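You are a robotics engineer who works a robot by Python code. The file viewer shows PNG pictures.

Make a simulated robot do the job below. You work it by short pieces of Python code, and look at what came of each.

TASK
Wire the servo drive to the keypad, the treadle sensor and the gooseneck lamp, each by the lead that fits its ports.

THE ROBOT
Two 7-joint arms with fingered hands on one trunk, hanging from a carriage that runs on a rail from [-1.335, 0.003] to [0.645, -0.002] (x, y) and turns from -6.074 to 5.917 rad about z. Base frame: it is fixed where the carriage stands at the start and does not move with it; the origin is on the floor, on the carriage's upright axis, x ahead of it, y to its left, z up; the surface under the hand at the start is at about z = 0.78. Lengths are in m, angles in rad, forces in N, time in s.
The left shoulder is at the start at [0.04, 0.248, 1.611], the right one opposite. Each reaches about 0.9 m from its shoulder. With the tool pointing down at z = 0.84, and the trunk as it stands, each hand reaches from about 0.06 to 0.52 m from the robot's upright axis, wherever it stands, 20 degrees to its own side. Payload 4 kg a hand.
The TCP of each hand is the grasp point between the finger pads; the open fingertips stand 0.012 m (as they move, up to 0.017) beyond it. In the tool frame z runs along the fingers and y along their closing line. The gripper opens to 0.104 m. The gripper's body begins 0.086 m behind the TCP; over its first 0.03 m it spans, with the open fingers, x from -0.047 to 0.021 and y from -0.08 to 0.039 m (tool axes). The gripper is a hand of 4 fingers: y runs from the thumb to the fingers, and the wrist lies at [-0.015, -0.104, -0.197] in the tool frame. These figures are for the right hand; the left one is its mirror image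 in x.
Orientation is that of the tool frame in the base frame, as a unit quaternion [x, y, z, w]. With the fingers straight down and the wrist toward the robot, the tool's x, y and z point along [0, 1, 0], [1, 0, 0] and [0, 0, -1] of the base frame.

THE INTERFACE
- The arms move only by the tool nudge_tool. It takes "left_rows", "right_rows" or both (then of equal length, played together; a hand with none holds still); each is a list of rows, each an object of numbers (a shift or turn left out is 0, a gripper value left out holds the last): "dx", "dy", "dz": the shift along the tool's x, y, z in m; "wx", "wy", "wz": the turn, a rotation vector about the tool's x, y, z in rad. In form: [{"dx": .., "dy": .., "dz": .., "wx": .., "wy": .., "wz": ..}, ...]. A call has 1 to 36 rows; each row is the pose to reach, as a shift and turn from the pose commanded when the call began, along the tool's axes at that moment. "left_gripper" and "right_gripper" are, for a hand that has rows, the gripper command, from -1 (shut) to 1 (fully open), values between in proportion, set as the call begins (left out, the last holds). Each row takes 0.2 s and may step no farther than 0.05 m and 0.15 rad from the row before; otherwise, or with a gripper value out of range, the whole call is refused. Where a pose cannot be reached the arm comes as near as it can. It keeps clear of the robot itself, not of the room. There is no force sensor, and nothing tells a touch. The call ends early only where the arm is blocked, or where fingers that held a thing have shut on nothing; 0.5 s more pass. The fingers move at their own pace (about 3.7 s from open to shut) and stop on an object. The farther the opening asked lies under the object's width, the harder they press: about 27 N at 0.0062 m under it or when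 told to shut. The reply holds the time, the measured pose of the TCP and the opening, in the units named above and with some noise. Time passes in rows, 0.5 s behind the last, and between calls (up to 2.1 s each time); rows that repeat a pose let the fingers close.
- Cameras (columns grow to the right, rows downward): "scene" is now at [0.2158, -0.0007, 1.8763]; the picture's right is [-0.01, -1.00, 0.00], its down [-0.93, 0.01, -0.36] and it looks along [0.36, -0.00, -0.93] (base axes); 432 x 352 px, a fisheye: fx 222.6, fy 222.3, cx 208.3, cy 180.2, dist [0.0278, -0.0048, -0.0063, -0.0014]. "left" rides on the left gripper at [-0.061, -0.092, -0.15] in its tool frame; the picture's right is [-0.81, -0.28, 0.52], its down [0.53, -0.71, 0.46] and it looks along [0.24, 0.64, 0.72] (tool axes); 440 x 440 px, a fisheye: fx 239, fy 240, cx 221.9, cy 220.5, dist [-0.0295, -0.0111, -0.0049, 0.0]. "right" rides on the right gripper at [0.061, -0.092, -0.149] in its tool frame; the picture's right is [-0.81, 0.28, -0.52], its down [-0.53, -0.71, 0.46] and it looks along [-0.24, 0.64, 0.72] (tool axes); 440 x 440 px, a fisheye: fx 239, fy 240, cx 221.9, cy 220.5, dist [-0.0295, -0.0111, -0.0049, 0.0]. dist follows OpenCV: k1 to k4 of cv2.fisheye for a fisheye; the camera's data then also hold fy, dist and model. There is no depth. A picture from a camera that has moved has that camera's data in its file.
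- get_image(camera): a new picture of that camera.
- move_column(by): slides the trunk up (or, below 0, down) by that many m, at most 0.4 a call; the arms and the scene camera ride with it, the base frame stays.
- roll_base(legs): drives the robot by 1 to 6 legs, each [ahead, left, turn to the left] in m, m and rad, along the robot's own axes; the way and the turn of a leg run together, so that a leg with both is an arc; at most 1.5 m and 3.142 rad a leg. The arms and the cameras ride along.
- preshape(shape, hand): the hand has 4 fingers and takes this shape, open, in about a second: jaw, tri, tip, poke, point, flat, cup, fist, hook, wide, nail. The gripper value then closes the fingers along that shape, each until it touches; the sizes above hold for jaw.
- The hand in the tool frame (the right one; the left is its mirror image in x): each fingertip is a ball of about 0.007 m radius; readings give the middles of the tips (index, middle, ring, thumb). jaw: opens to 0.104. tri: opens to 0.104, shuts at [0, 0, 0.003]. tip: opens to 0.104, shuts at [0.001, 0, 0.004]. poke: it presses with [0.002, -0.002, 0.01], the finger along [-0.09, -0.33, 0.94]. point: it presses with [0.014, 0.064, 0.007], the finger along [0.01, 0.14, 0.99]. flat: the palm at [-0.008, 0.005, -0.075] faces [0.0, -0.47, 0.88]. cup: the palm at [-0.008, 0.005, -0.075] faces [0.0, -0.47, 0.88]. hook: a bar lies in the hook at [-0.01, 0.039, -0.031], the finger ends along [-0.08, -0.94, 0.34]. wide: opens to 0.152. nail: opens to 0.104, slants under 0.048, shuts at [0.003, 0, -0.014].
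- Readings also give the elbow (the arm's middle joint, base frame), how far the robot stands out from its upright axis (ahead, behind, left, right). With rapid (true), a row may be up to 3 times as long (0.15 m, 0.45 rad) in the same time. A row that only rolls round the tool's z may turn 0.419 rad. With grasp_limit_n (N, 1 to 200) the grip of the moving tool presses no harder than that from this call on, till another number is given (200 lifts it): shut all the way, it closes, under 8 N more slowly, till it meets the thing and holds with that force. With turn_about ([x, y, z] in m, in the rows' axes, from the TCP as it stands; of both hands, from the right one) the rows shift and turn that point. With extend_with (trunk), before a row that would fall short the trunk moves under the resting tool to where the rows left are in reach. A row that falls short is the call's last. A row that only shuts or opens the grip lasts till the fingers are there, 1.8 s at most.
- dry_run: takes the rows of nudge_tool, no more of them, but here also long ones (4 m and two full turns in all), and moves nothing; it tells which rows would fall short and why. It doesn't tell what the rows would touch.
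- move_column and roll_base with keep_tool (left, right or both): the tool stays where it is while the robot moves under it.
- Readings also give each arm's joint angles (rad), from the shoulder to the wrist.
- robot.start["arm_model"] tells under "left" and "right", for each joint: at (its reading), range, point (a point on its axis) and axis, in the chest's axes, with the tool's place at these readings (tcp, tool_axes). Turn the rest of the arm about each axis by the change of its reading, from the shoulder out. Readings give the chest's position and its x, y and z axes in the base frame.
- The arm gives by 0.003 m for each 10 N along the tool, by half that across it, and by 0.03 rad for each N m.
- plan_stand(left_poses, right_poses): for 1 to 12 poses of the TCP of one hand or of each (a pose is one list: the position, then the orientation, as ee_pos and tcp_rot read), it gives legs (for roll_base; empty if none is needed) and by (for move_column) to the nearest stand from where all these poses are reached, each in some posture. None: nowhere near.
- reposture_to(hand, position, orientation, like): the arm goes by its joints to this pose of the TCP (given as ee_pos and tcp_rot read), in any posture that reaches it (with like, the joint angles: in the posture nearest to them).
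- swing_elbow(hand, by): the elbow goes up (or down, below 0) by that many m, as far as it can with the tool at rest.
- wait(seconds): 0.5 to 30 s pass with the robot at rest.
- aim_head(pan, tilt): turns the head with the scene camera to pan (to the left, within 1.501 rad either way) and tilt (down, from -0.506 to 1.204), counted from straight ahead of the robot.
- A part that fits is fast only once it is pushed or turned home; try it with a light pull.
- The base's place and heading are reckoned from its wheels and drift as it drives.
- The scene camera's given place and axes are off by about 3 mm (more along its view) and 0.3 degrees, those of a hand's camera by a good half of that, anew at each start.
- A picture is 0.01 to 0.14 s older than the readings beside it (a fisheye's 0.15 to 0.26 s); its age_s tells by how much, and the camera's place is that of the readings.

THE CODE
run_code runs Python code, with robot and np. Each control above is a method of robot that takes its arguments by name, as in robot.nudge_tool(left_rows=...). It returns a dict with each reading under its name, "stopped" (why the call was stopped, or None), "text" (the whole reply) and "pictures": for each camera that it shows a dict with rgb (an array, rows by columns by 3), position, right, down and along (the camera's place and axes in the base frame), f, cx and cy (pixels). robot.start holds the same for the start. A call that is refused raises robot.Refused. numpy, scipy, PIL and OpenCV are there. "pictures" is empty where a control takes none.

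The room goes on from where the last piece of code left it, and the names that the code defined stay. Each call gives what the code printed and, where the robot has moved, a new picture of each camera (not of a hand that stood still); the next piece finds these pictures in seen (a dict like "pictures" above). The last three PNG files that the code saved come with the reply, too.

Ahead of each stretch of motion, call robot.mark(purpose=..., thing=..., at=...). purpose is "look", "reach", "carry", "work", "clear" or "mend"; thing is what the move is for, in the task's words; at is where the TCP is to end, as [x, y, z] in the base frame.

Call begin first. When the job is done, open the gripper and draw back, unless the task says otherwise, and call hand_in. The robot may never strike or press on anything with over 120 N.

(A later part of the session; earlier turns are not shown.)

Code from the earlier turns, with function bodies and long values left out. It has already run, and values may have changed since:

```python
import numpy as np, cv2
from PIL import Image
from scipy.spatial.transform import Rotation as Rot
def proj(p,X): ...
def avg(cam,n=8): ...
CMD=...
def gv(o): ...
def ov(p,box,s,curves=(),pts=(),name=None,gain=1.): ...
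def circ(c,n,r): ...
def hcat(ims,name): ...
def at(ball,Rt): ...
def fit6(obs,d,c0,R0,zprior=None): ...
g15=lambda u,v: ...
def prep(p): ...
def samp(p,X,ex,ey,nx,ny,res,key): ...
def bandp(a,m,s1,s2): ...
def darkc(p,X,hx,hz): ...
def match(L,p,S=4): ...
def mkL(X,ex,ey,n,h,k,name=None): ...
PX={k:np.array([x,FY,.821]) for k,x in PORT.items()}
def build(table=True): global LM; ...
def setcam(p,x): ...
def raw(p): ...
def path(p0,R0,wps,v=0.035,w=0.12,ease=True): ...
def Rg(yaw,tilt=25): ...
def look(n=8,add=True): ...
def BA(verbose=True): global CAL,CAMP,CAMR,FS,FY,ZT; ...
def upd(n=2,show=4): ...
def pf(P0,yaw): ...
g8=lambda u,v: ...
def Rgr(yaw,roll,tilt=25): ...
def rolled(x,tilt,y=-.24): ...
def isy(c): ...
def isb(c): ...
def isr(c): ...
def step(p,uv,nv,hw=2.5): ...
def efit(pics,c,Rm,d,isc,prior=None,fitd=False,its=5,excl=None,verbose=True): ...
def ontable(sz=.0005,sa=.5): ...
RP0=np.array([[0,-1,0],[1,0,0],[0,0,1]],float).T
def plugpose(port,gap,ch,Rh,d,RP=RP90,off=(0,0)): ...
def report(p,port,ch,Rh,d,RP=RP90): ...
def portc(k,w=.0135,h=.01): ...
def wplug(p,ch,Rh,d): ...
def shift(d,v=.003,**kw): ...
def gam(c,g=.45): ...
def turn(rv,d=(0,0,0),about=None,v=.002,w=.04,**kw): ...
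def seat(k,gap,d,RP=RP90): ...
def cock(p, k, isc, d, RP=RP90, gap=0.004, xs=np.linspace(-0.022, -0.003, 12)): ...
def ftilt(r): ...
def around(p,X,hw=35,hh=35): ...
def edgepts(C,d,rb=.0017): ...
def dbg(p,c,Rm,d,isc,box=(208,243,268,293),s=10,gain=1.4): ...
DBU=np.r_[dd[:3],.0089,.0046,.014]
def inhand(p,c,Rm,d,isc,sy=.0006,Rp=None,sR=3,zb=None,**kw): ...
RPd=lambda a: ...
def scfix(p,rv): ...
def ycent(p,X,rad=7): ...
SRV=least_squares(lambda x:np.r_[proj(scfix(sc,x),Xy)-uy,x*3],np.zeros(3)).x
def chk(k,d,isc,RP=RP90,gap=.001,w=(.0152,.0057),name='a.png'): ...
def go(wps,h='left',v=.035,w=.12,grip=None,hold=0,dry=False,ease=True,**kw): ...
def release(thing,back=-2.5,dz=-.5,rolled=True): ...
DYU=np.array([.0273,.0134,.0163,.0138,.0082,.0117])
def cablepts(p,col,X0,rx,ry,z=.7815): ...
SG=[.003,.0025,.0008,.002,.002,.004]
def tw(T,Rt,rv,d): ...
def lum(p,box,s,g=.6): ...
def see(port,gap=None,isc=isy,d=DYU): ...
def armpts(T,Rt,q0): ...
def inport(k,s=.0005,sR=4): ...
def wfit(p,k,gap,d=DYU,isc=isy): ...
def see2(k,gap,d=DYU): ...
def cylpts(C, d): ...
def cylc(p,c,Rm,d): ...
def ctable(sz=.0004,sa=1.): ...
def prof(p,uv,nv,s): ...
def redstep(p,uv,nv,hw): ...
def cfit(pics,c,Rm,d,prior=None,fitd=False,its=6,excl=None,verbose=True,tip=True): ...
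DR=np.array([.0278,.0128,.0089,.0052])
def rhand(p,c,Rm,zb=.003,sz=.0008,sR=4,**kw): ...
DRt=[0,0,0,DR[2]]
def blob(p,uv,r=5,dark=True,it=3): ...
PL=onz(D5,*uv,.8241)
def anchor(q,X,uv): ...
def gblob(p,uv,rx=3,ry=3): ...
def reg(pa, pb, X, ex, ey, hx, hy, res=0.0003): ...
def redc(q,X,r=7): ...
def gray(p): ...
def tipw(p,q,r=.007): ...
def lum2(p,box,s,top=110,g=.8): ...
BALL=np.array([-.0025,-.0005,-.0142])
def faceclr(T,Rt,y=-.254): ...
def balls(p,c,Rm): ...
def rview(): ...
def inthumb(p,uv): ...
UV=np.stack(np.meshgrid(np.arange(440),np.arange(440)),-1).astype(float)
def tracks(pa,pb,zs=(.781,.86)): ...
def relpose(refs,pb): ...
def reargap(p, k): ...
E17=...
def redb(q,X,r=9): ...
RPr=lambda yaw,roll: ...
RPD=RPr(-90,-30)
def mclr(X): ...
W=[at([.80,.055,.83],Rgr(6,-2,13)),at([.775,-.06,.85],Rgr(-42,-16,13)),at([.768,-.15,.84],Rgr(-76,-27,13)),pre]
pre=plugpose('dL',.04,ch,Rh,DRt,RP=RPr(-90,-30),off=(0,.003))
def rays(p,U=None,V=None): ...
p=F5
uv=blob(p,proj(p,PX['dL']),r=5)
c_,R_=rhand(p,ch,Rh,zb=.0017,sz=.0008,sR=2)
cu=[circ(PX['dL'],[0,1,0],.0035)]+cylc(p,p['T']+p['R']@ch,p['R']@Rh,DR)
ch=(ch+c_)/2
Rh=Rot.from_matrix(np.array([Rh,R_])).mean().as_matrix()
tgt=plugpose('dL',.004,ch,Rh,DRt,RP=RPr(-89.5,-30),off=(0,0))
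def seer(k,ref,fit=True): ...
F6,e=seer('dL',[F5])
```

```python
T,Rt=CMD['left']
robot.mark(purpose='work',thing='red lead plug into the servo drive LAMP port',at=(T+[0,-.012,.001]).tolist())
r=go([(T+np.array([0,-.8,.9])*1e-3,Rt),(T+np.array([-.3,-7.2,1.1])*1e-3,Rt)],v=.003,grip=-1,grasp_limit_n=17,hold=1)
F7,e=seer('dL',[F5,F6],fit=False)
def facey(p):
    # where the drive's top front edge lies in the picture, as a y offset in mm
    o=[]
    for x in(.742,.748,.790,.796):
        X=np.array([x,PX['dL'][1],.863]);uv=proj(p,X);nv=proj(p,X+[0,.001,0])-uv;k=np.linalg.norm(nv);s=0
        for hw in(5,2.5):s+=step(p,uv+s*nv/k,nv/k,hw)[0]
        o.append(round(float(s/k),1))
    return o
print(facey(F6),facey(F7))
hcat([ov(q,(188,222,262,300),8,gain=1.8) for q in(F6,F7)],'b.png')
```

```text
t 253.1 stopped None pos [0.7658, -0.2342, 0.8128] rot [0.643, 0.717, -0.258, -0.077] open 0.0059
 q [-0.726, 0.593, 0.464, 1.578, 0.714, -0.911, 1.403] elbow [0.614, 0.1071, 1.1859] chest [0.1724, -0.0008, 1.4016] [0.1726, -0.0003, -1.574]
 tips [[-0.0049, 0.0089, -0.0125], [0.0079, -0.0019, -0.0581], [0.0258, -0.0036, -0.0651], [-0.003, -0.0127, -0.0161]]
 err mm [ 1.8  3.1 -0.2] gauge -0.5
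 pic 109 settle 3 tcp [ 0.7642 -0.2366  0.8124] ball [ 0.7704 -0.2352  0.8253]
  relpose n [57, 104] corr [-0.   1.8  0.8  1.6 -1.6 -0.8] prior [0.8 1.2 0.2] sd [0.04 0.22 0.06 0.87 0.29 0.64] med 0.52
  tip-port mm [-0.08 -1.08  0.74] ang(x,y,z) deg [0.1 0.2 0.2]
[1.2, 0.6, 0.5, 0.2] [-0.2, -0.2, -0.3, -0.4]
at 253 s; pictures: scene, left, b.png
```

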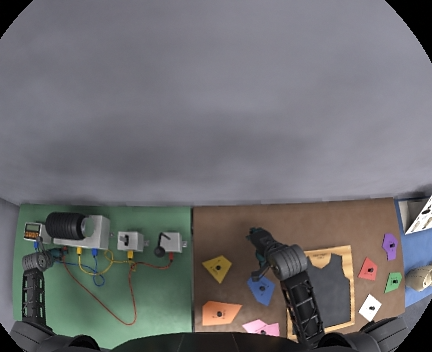

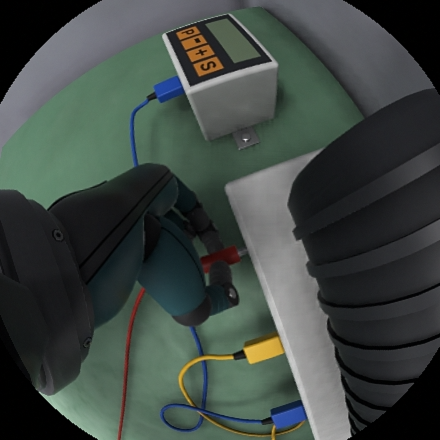

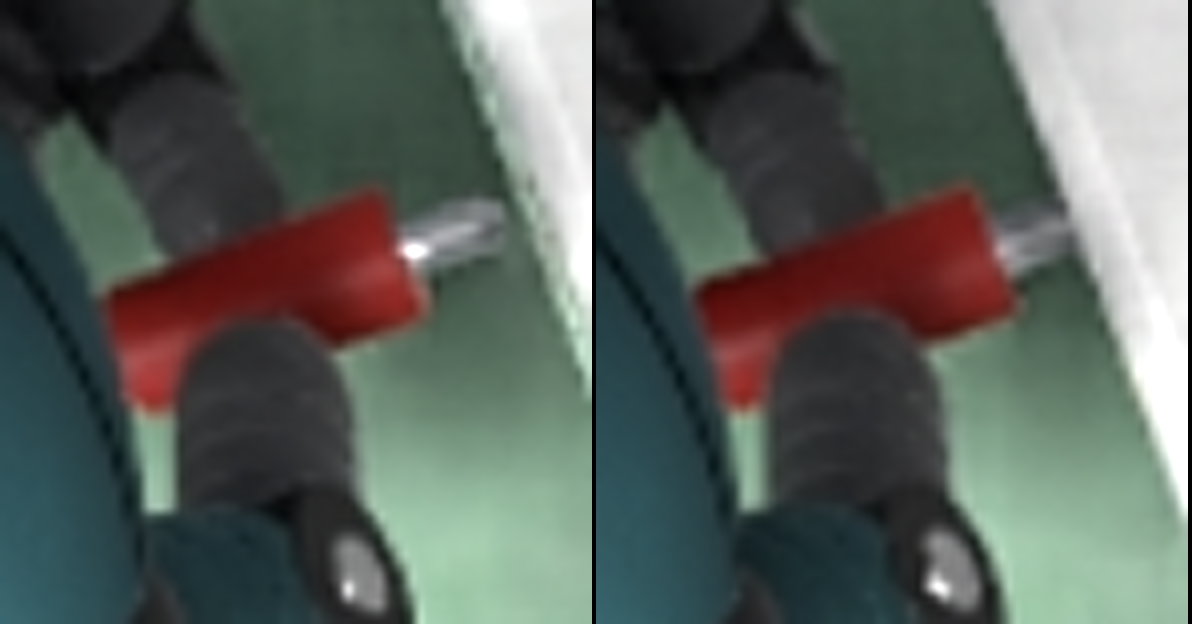

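```python
r=turn([.8,0,1.3],[-1.,-5.5,.3],v=.003,w=.03,hold=2)
F8,e=seer('dL',[F5,F6],fit=False);print(facey(F8),F8['position']-PX['dL'])
hcat([ov(q,(188,222,262,300),8,gain=1.8) for q in(F7,F8)]+[ov(F8,(188,222,262,300),8,cylc(F8,PX['dL'],RP0,DR),gain=1.8)],'b.png')
```

```text
t 254.5 stopped None pos [0.7636, -0.2375, 0.8139] rot [0.636, 0.725, -0.254, -0.079] open 0.0058
 q [-0.709, 0.592, 0.457, 1.581, 0.688, -0.939, 1.44] elbow [0.6128, 0.1047, 1.1853] chest [0.1712, 0.0009, 1.4004] [0.1725, -0.0003, -1.574]
 tips [[-0.0027, 0.0085, -0.0125], [0.0079, -0.0019, -0.0581], [0.0258, -0.0036, -0.0651], [-0.0015, -0.0117, -0.016]]
 err mm [0.4 2.8 0.4] gauge -1.0
 pic 110 settle 2 tcp [ 0.7636 -0.2361  0.8121] ball [ 0.7698 -0.2347  0.825 ]
  relpose n [57, 86] corr [-0.5 -0.9  0.7  3.1 -2.   1.2] prior [-0.  -0.7  0.9] sd [0.05 0.58 0.05 0.83 0.48 0.74] med 0.56
  tip-port mm [-0.64 -3.39 -0.16] ang(x,y,z) deg [1.  0.2 1.5]
[0.3, 0.3, 0.4, -0.1] [-0.0115 -0.0065  0.1743]
at 255 s; pictures: scene, b.png
```

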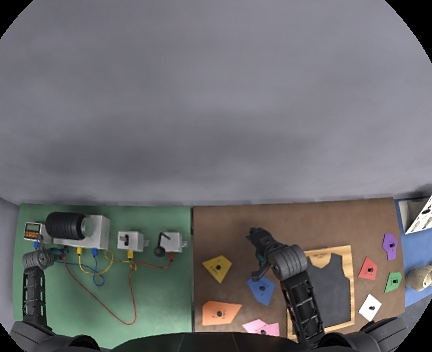

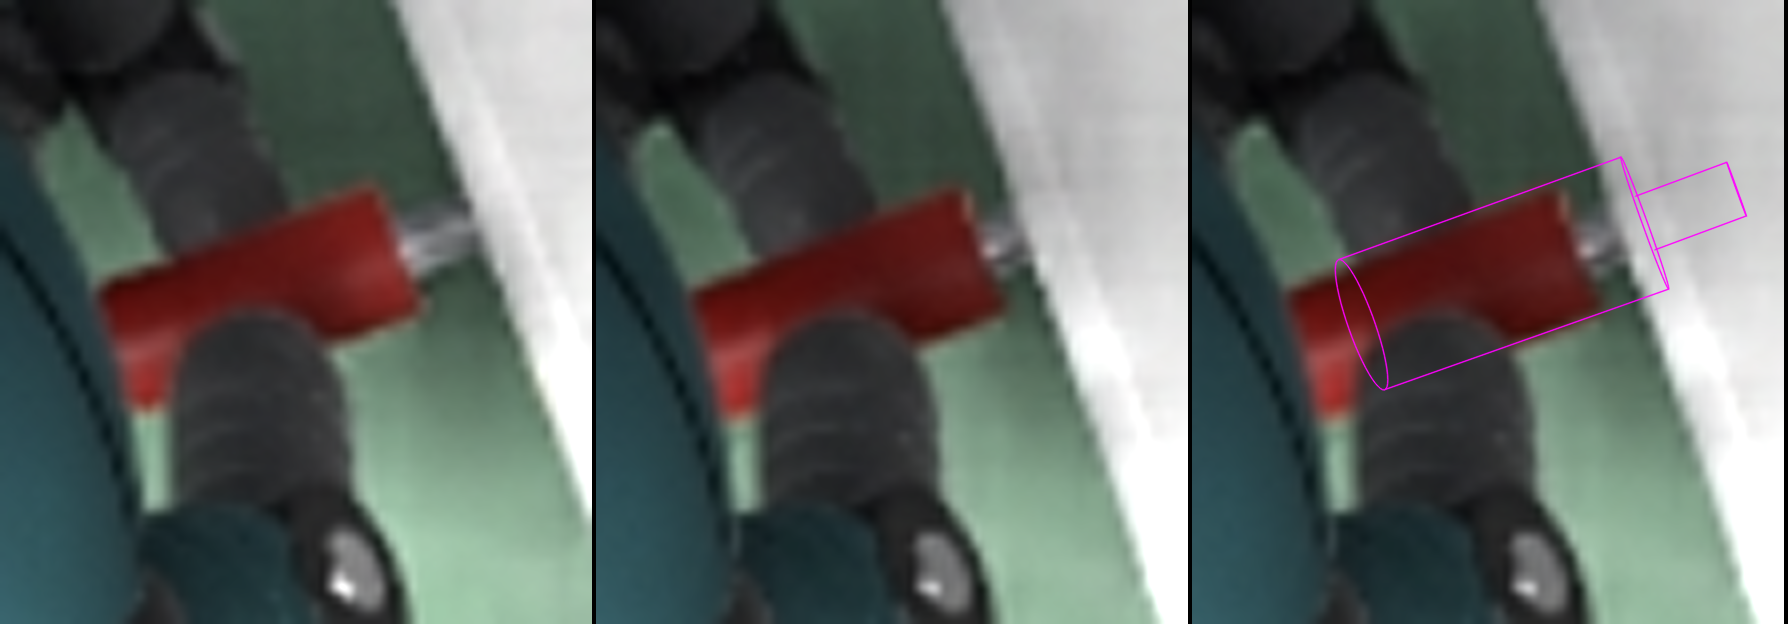

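```python
r=turn([.3,0,.6],[-.4,-6.5,.4],v=.003,w=.03,hold=2)
F9,e=seer('dL',[F5,F6],fit=False);print(facey(F9),F9['position']-PX['dL'],reargap(F9,'dL'))
hcat([ov(q,(188,222,262,300),8,gain=1.8) for q in(F8,F9)]+[ov(F9,(188,222,262,300),8,cylc(F9,PX['dL'],RP0,DR),gain=1.8)],'b.png')
```

```text
t 256.0 stopped None pos [0.7635, -0.2427, 0.8141] rot [0.629, 0.731, -0.252, -0.08] open 0.0058
 q [-0.684, 0.597, 0.45, 1.574, 0.674, -0.963, 1.463] elbow [0.6144, 0.0999, 1.1836] chest [0.1713, 0.0013, 1.4004] [0.1725, -0.0003, -1.574]
 tips [[-0.0027, 0.0085, -0.0125], [0.0079, -0.0019, -0.0581], [0.0258, -0.0036, -0.0651], [-0.0015, -0.0117, -0.016]]
 err mm [0.8 0.8 1. ] gauge -1.5
 pic 111 settle 4 tcp [ 0.7643 -0.2427  0.8129] ball [ 0.7705 -0.2414  0.8258]
  relpose n [47, 65] corr [-1.1 -0.4  0.   0.4 -0.8 -1.7] prior [-0.4  0.   0.6] sd [0.04 0.73 0.07 1.   0.53 0.83] med 0.4
  tip-port mm [-0.12 -9.49 -0.1 ] ang(x,y,z) deg [1.4 0.3 2.3]
[-0.3, -0.3, -0.5, -0.9] [-0.0105 -0.014   0.1743] [-0.6, -0.7, -0.7, -0.7, -0.6, -0.5, -0.4, -0.1, 0.1, 0.3]
at 256 s; pictures: scene, left, b.png
```

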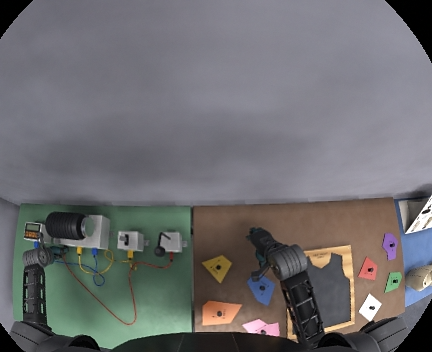

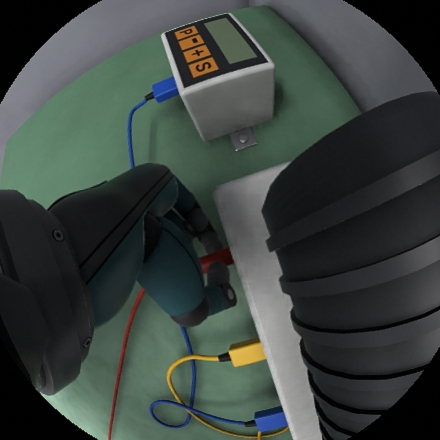

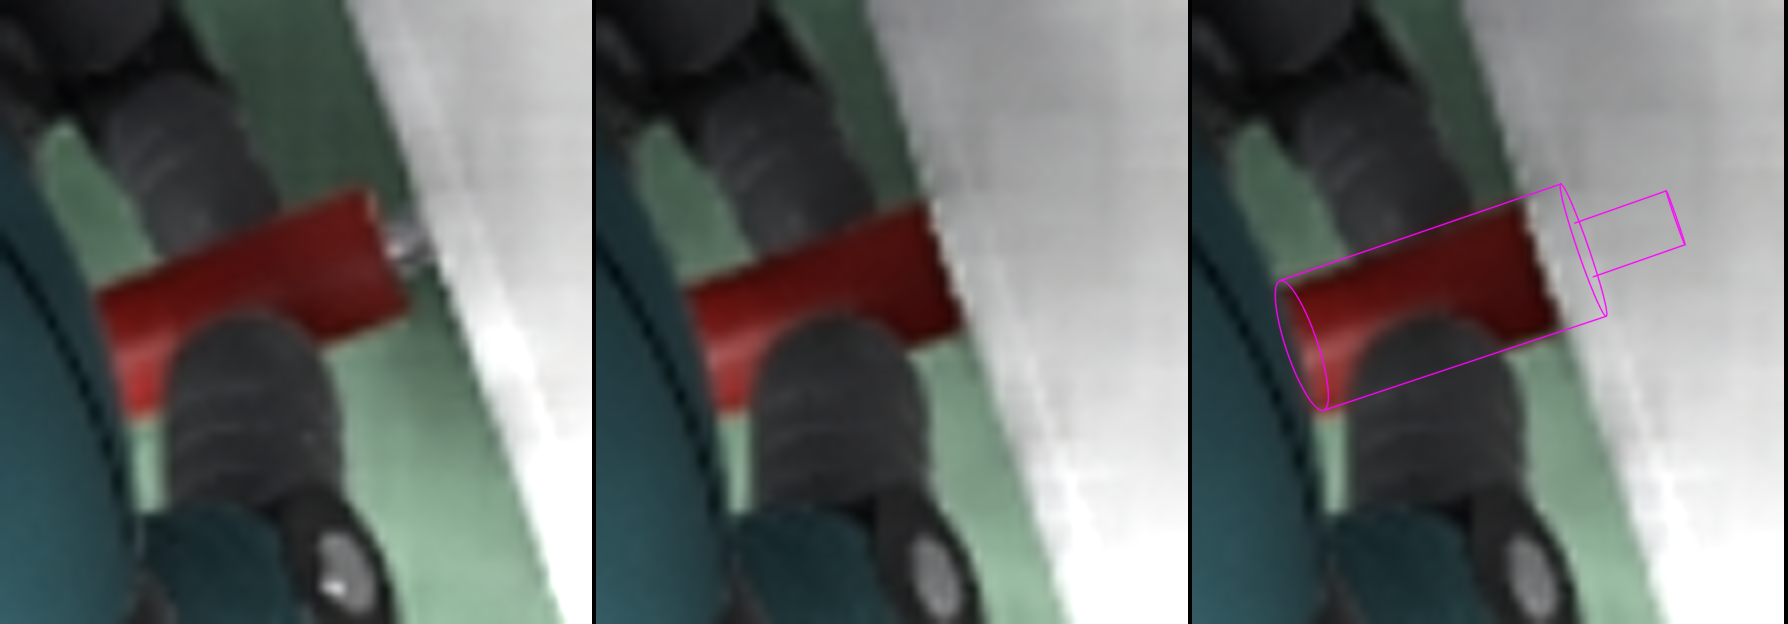

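```python
r=shift([-.3,-3.5,.2],v=.003,hold=2)
F10,e=seer('dL',[F5,F6],fit=False);print(facey(F10),reargap(F10,'dL'))
g=ftilt(r)
if not r['stopped'] and -2.6<g<-1.5:
    T,Rt=CMD['left']
    robot.mark(purpose='work',thing='light pull on the red plug in the servo drive',at=(T+[0,.003,0]).tolist())
    r=turn([-1.1,0,-1.9],[1.8,(.5-g)/.19,-1.2],v=.007,w=.05,hold=1)
    F11,e=seer('dL',[F5,F6],fit=False);print(facey(F11),reargap(F11,'dL'))
    hcat([ov(q,(188,222,258,300),8,cylc(q,PX['dL'],RP0,DR),gain=1.8) for q in(F9,F10,F11)],'b.png')
```

```text
t 257.3 stopped None pos [0.7634, -0.2431, 0.814] rot [0.629, 0.731, -0.25, -0.082] open 0.0059
 q [-0.681, 0.599, 0.447, 1.574, 0.672, -0.967, 1.464] elbow [0.6163, 0.0972, 1.1796] chest [0.1707, 0.0017, 1.4008] [0.1725, -0.0003, -1.574]
 tips [[-0.0027, 0.0085, -0.0125], [0.0079, -0.0019, -0.0581], [0.0258, -0.0036, -0.0651], [-0.0015, -0.0117, -0.016]]
 err mm [0.5 3.5 0.9] gauge -2.1
 pic 112 settle 2 tcp [ 0.7638 -0.2434  0.8131] ball [ 0.7701 -0.2421  0.826 ]
  relpose n [45, 62] corr [-0.8 -0.3 -0.1  1.6 -0.7  0.3] prior [-0.2  0.2  0.5] sd [0.04 0.81 0.07 1.07 0.47 1.01] med 0.48
  tip-port mm [ -0.33 -10.18  -0.17] ang(x,y,z) deg [1.7 0.3 2.4]
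[-0.4, -1.0, -0.4, -0.5] [-1.3, -1.5, -1.6, -1.6, -1.6, -1.5, -1.3, -1.3, -1.1, -0.9]
t 258.5 stopped None pos [0.7645, -0.2405, 0.8141] rot [0.644, 0.715, -0.261, -0.076] open 0.0054
 q [-0.712, 0.592, 0.463, 1.574, 0.712, -0.915, 1.4] elbow [0.6167, 0.1077, 1.1843] chest [0.1708, -0.0005, 1.402] [0.1725, -0.0003, -1.574]
 tips [[-0.0027, 0.0085, -0.0125], [0.0084, -0.0031, -0.0579], [0.0258, -0.0036, -0.0651], [-0.0034, -0.0125, -0.0164]]
 err mm [ -0.3 -10.4   2.3] gauge 0.5
 pic 113 settle 2 tcp [ 0.7636 -0.2406  0.8138] ball [ 0.77   -0.2391  0.8267]
  relpose n [54, 82] corr [-0.5 -0.7 -0.4  3.1 -2.5  2. ] prior [0.4 0.1 0.1] sd [0.04 0.39 0.07 0.88 0.41 0.82] med 0.6
  tip-port mm [-1.02 -7.53  0.97] ang(x,y,z) deg [-0.1  0.4  0.3]
[-0.4, -0.6, -0.6, -0.5] [-0.0, -0.2, -0.0, -0.0, 0.1, 0.3, 0.4, 0.6, 0.8, 1.0]
at 259 s; pictures: scene, left, b.png
```

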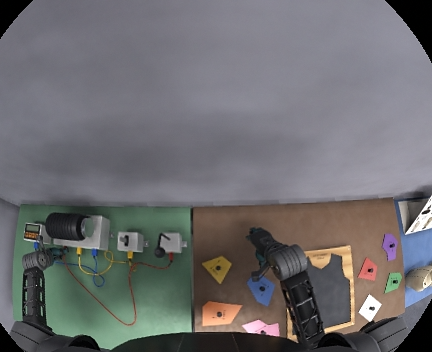

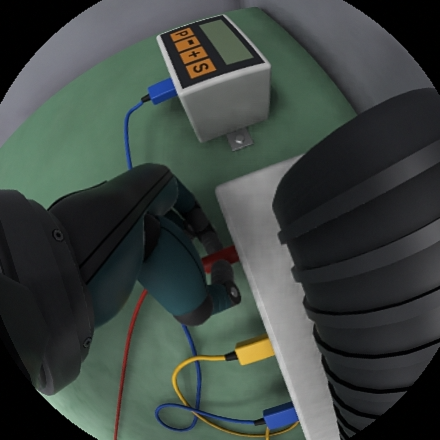

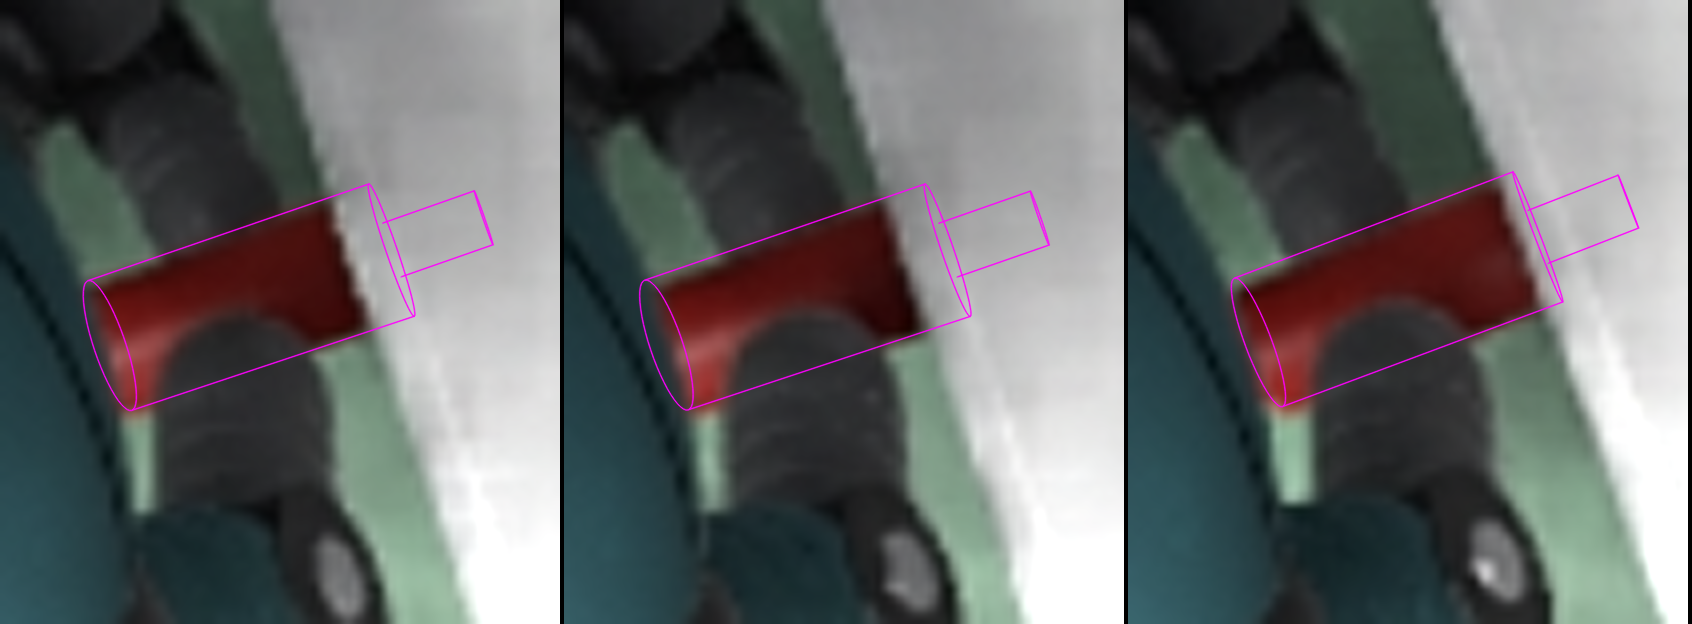

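```python
T,Rt=CMD['left'];B=T+Rt@BALL
up=at(B+[.012,.011,.022],Rt)
robot.mark(purpose='clear',thing='red plug in the servo drive',at=[.74,-.08,.93])
r=shift([0,-2,-.6],v=.004,grip=gv(.027),hold=3)
if r['left_opening']>.02:
    r=go([up],v=.01,w=.07)
    F12=look(n=20,add=False);p=F12;relpose([F5,F6],p);CMD['left']=(p['T'],p['R']);print(p['position']-PX['dL'])
    hcat([ov(p,around(p,PX[k]+[0,.012,0],26,22),8,gain=1.3) for k in('key','dL','dT','dK')],'a.png')
    hcat([ov(p,around(p,PX[k]+[0,.012,0],26,22),8,cu,gain=1.3) for k,cu in(('key',seat('key',0,DBU)),('dL',cylc(p,PX['dL'],RP0,DR)),('dT',seat('dT',0,DYU)),('dK',seat('dK',0,DBU)))],'b.png')
    q=avg('right',30);ov(q,(0,30,110,150),8,gain=1.6,name='c.png')
```

```text
t 259.8 stopped None pos [0.765, -0.2397, 0.8127] rot [0.643, 0.716, -0.261, -0.078] open 0.0285
 q [-0.71, 0.593, 0.463, 1.571, 0.71, -0.916, 1.401] elbow [0.6154, 0.1064, 1.1842] chest [0.1708, -0.0001, 1.402] [0.1725, -0.0003, -1.574]
 tips [[-0.0021, 0.0205, -0.0139], [0.0077, -0.004, -0.0478], [0.025, -0.007, -0.0566], [-0.0023, -0.0221, -0.0145]]
 err mm [ 1.9  3.6 -0.1] gauge 0.0
t 261.1 stopped None pos [0.7764, -0.2267, 0.834] rot [0.643, 0.716, -0.261, -0.078] open 0.0279
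 q [-0.785, 0.613, 0.524, 1.621, 0.766, -0.932, 1.388] elbow [0.6167, 0.118, 1.2019] chest [0.1708, -0.0001, 1.4015] [0.1725, -0.0003, -1.574]
 tips [[-0.0021, 0.0205, -0.0139], [0.0081, -0.0038, -0.0476], [0.025, -0.007, -0.0566], [-0.0023, -0.0221, -0.0145]]
 err mm [ 1.3  3.6 -1.4] gauge 0.0
 pic 114 settle 7 tcp [ 0.7747 -0.2275  0.8347] ball [ 0.781  -0.226   0.8476]
  relpose n [60, 92] corr [ 1.3 -0.4 -0.7  1.   0.   0.4] prior [ 0.9  0.4 -0.3] sd [0.06 0.05 0.08 0.74 0.56 0.31] med 0.9
[0.0018 0.0063 0.196 ]
at 261 s; pictures: scene, left, a.png, b.png, c.png
```

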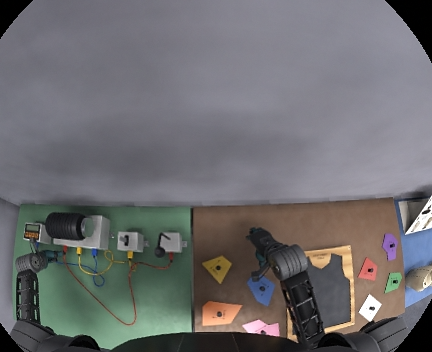

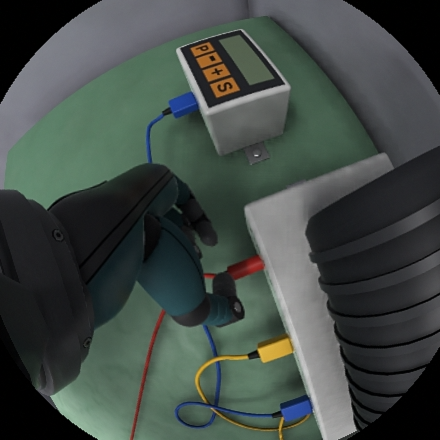

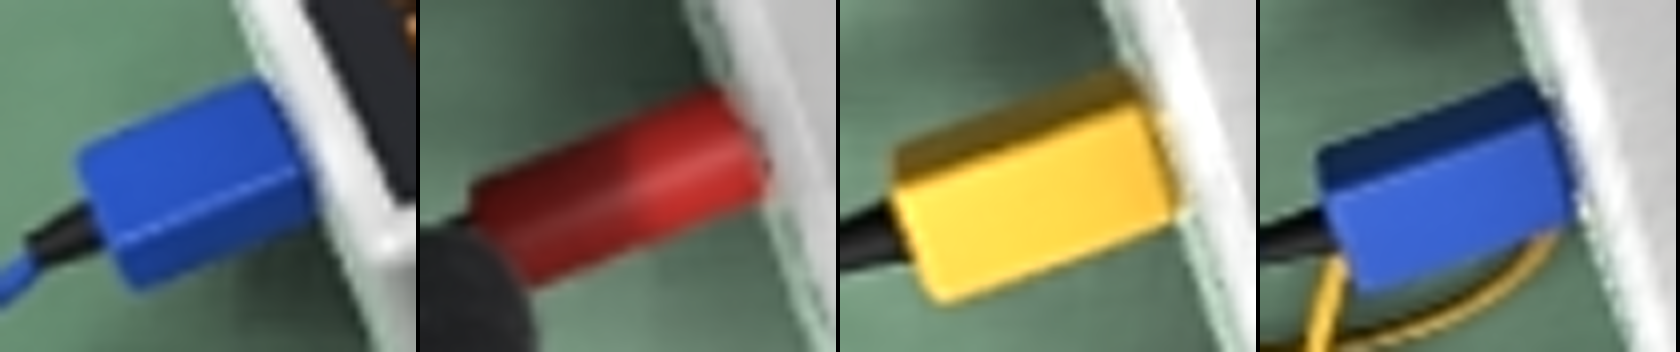

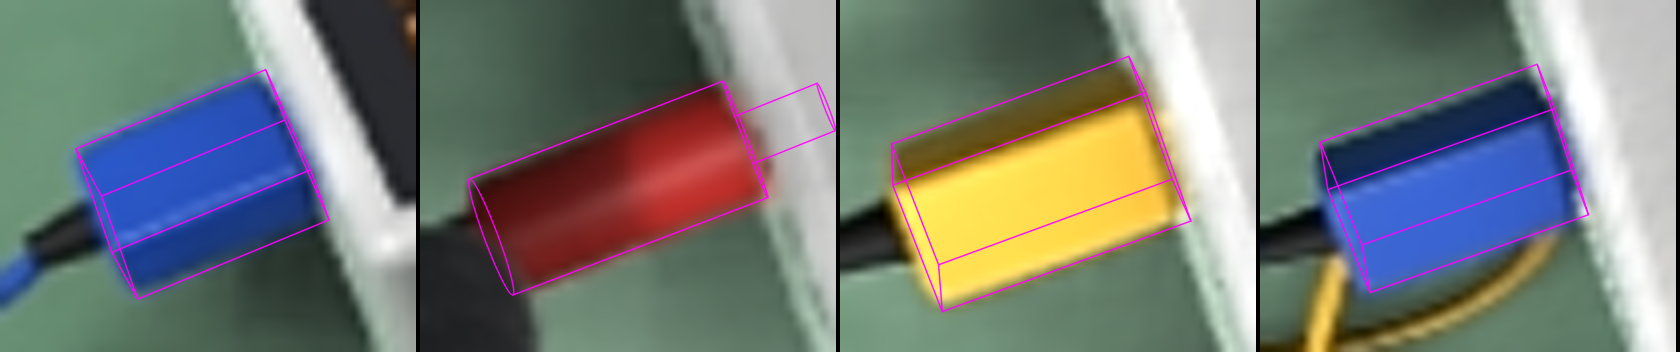

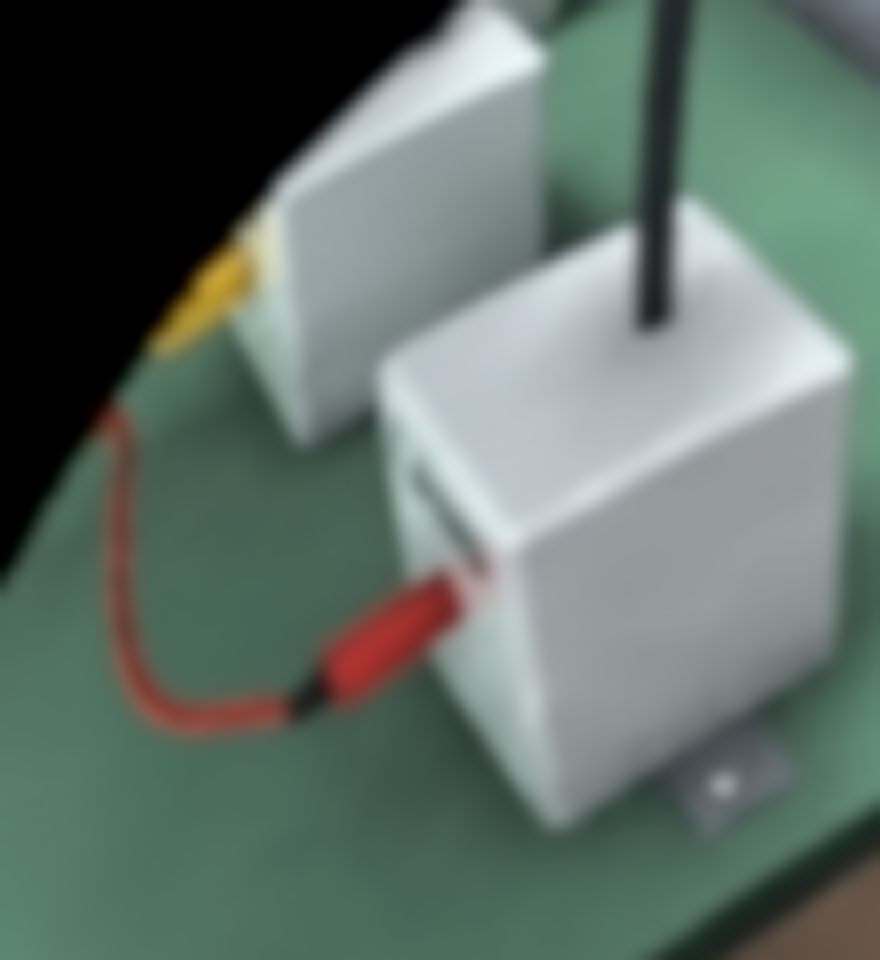

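```python
fin=at([.72,-.09,.94],Rgr(-90,-25,20))
robot.mark(purpose='clear',thing='the wired servo drive and its leads',at=fin[0].tolist())
T,Rt=CMD['left']
r=go([(T+[0,.03,.04],Rt),fin],v=[.02,.02],w=.08,grip=1,grasp_limit_n=200,hold=2)
F13=look(n=20,add=False);p=F13
S=scfix(avg('scene',24),SRV)
ov(S,(10,195,200,340),7,gain=1.2,name='a.png')
Image.fromarray(cv2.resize(p['rgb'],None,fx=2,fy=2,interpolation=cv2.INTER_CUBIC)).save('b.png')
hcat([ov(E17,around(E17,PX['tre']+[0,.012,0],26,22),10,gain=1.4),ov(S,around(S,PX['tre']+[-.07,.02,0],34,18),12,seat('tre',0,DYU)+cylc(S,PL,RP0,DR),gain=1.2)],'c.png')
```

```text
t 264.0 stopped None pos [0.7145, -0.0924, 0.9281] rot [0.653, 0.713, -0.253, -0.016] open 0.0963
 q [-1.03, -0.021, 0.902, 2.143, 0.712, -1.011, 1.031] elbow [0.4383, 0.2245, 1.2171] chest [0.1716, -0.0004, 1.4024] [0.1725, -0.0003, -1.574]
 tips [[-0.0003, 0.0576, 0.0021], [0.0081, -0.0038, -0.0476], [0.025, -0.007, -0.0566], [0.0, -0.0596, 0.0018]]
 err mm [-0.5  0.1  1.4] gauge -0.1
 pic 115 settle 7 tcp [ 0.7153 -0.092   0.9268] ball [ 0.7202 -0.0896  0.9401]
at 279 s; pictures: scene, left, a.png, b.png, c.png
```

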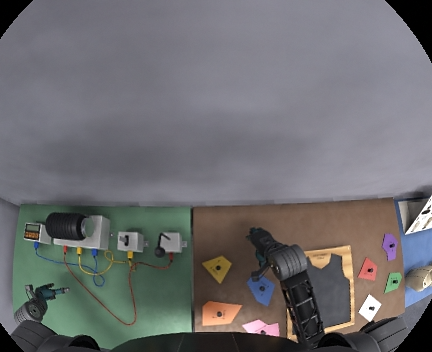

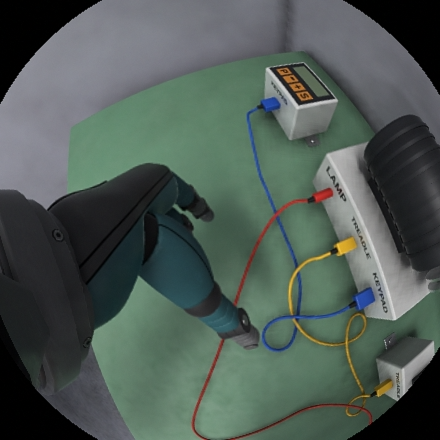

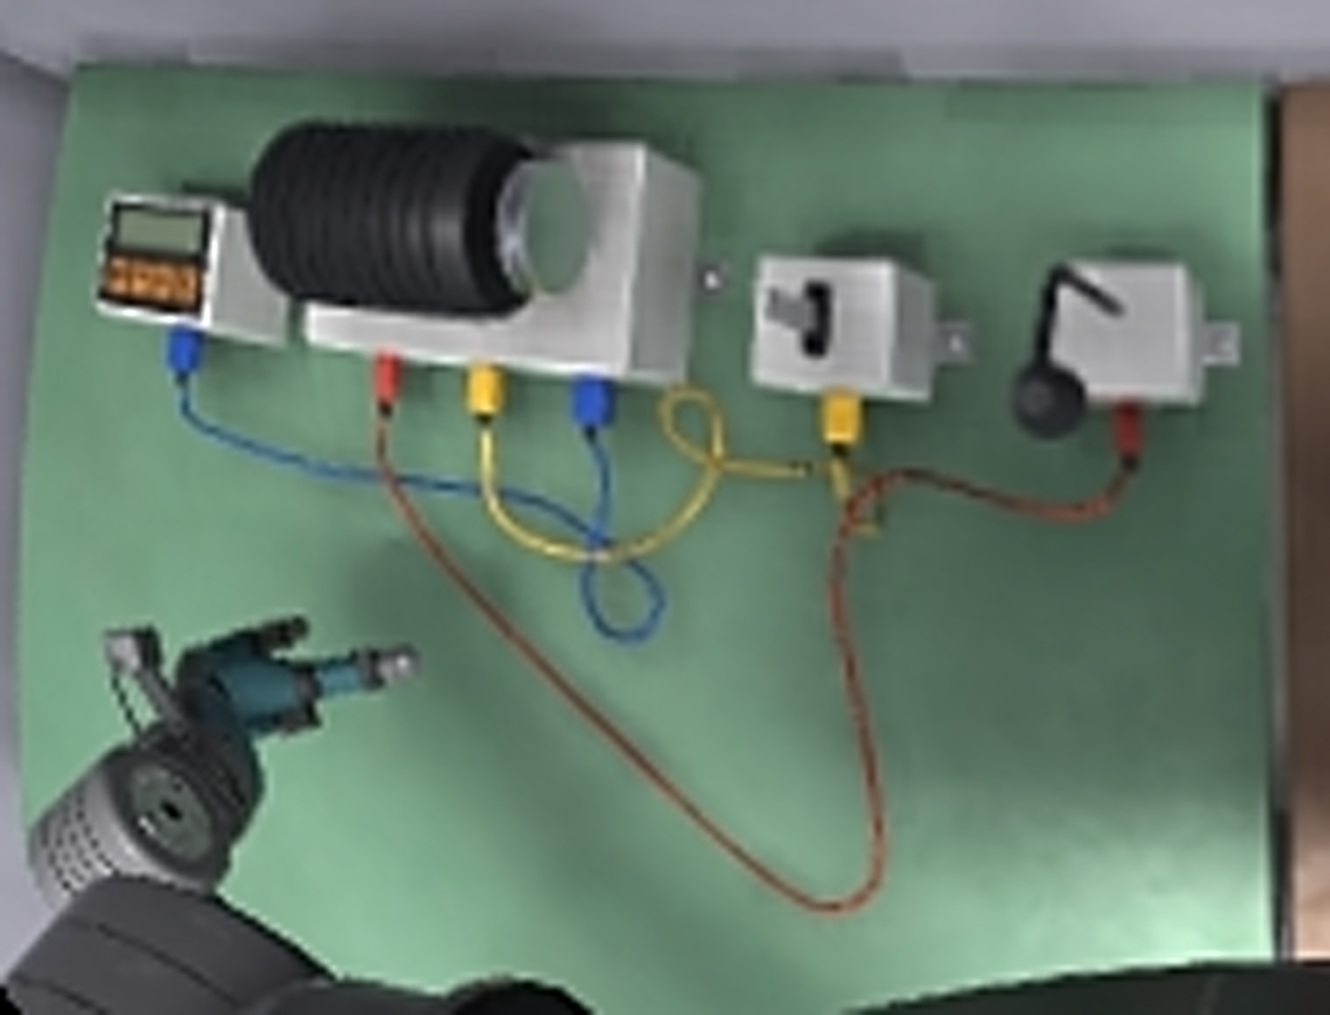

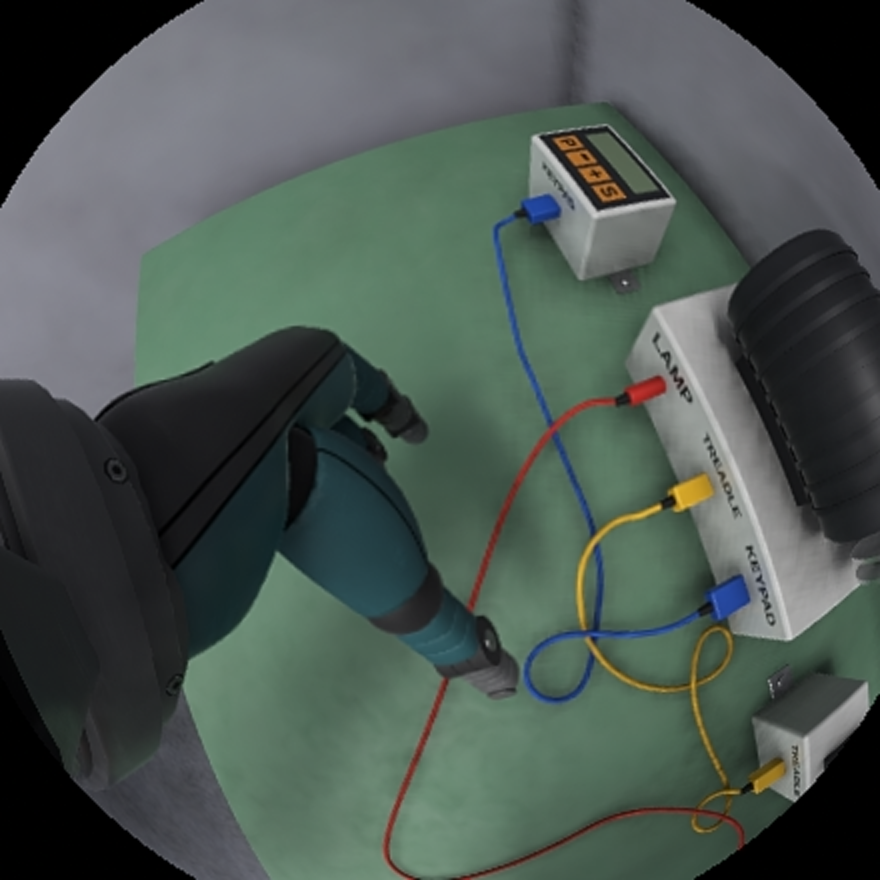

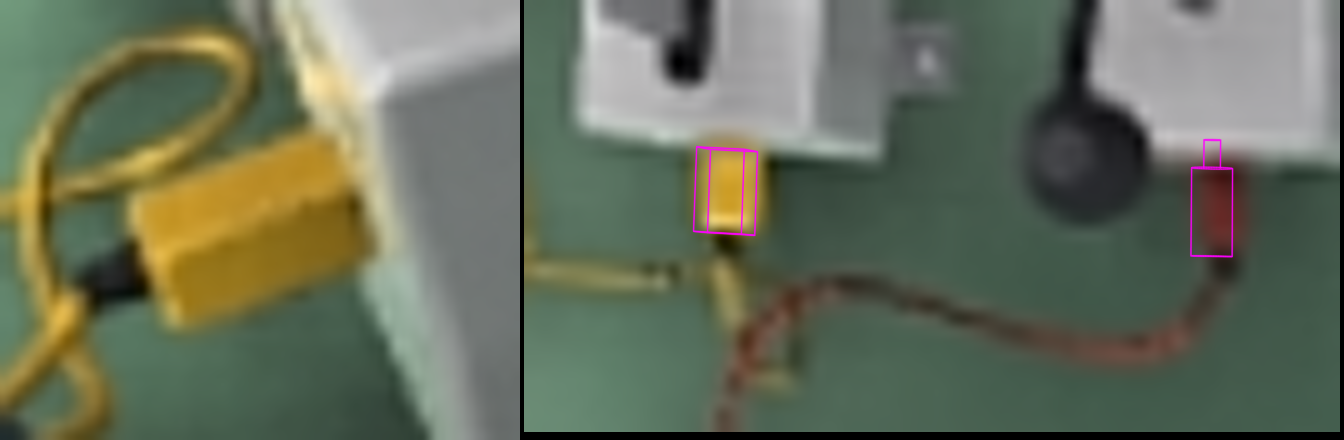

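Request:
hand_in()

```text
Handed in.
```

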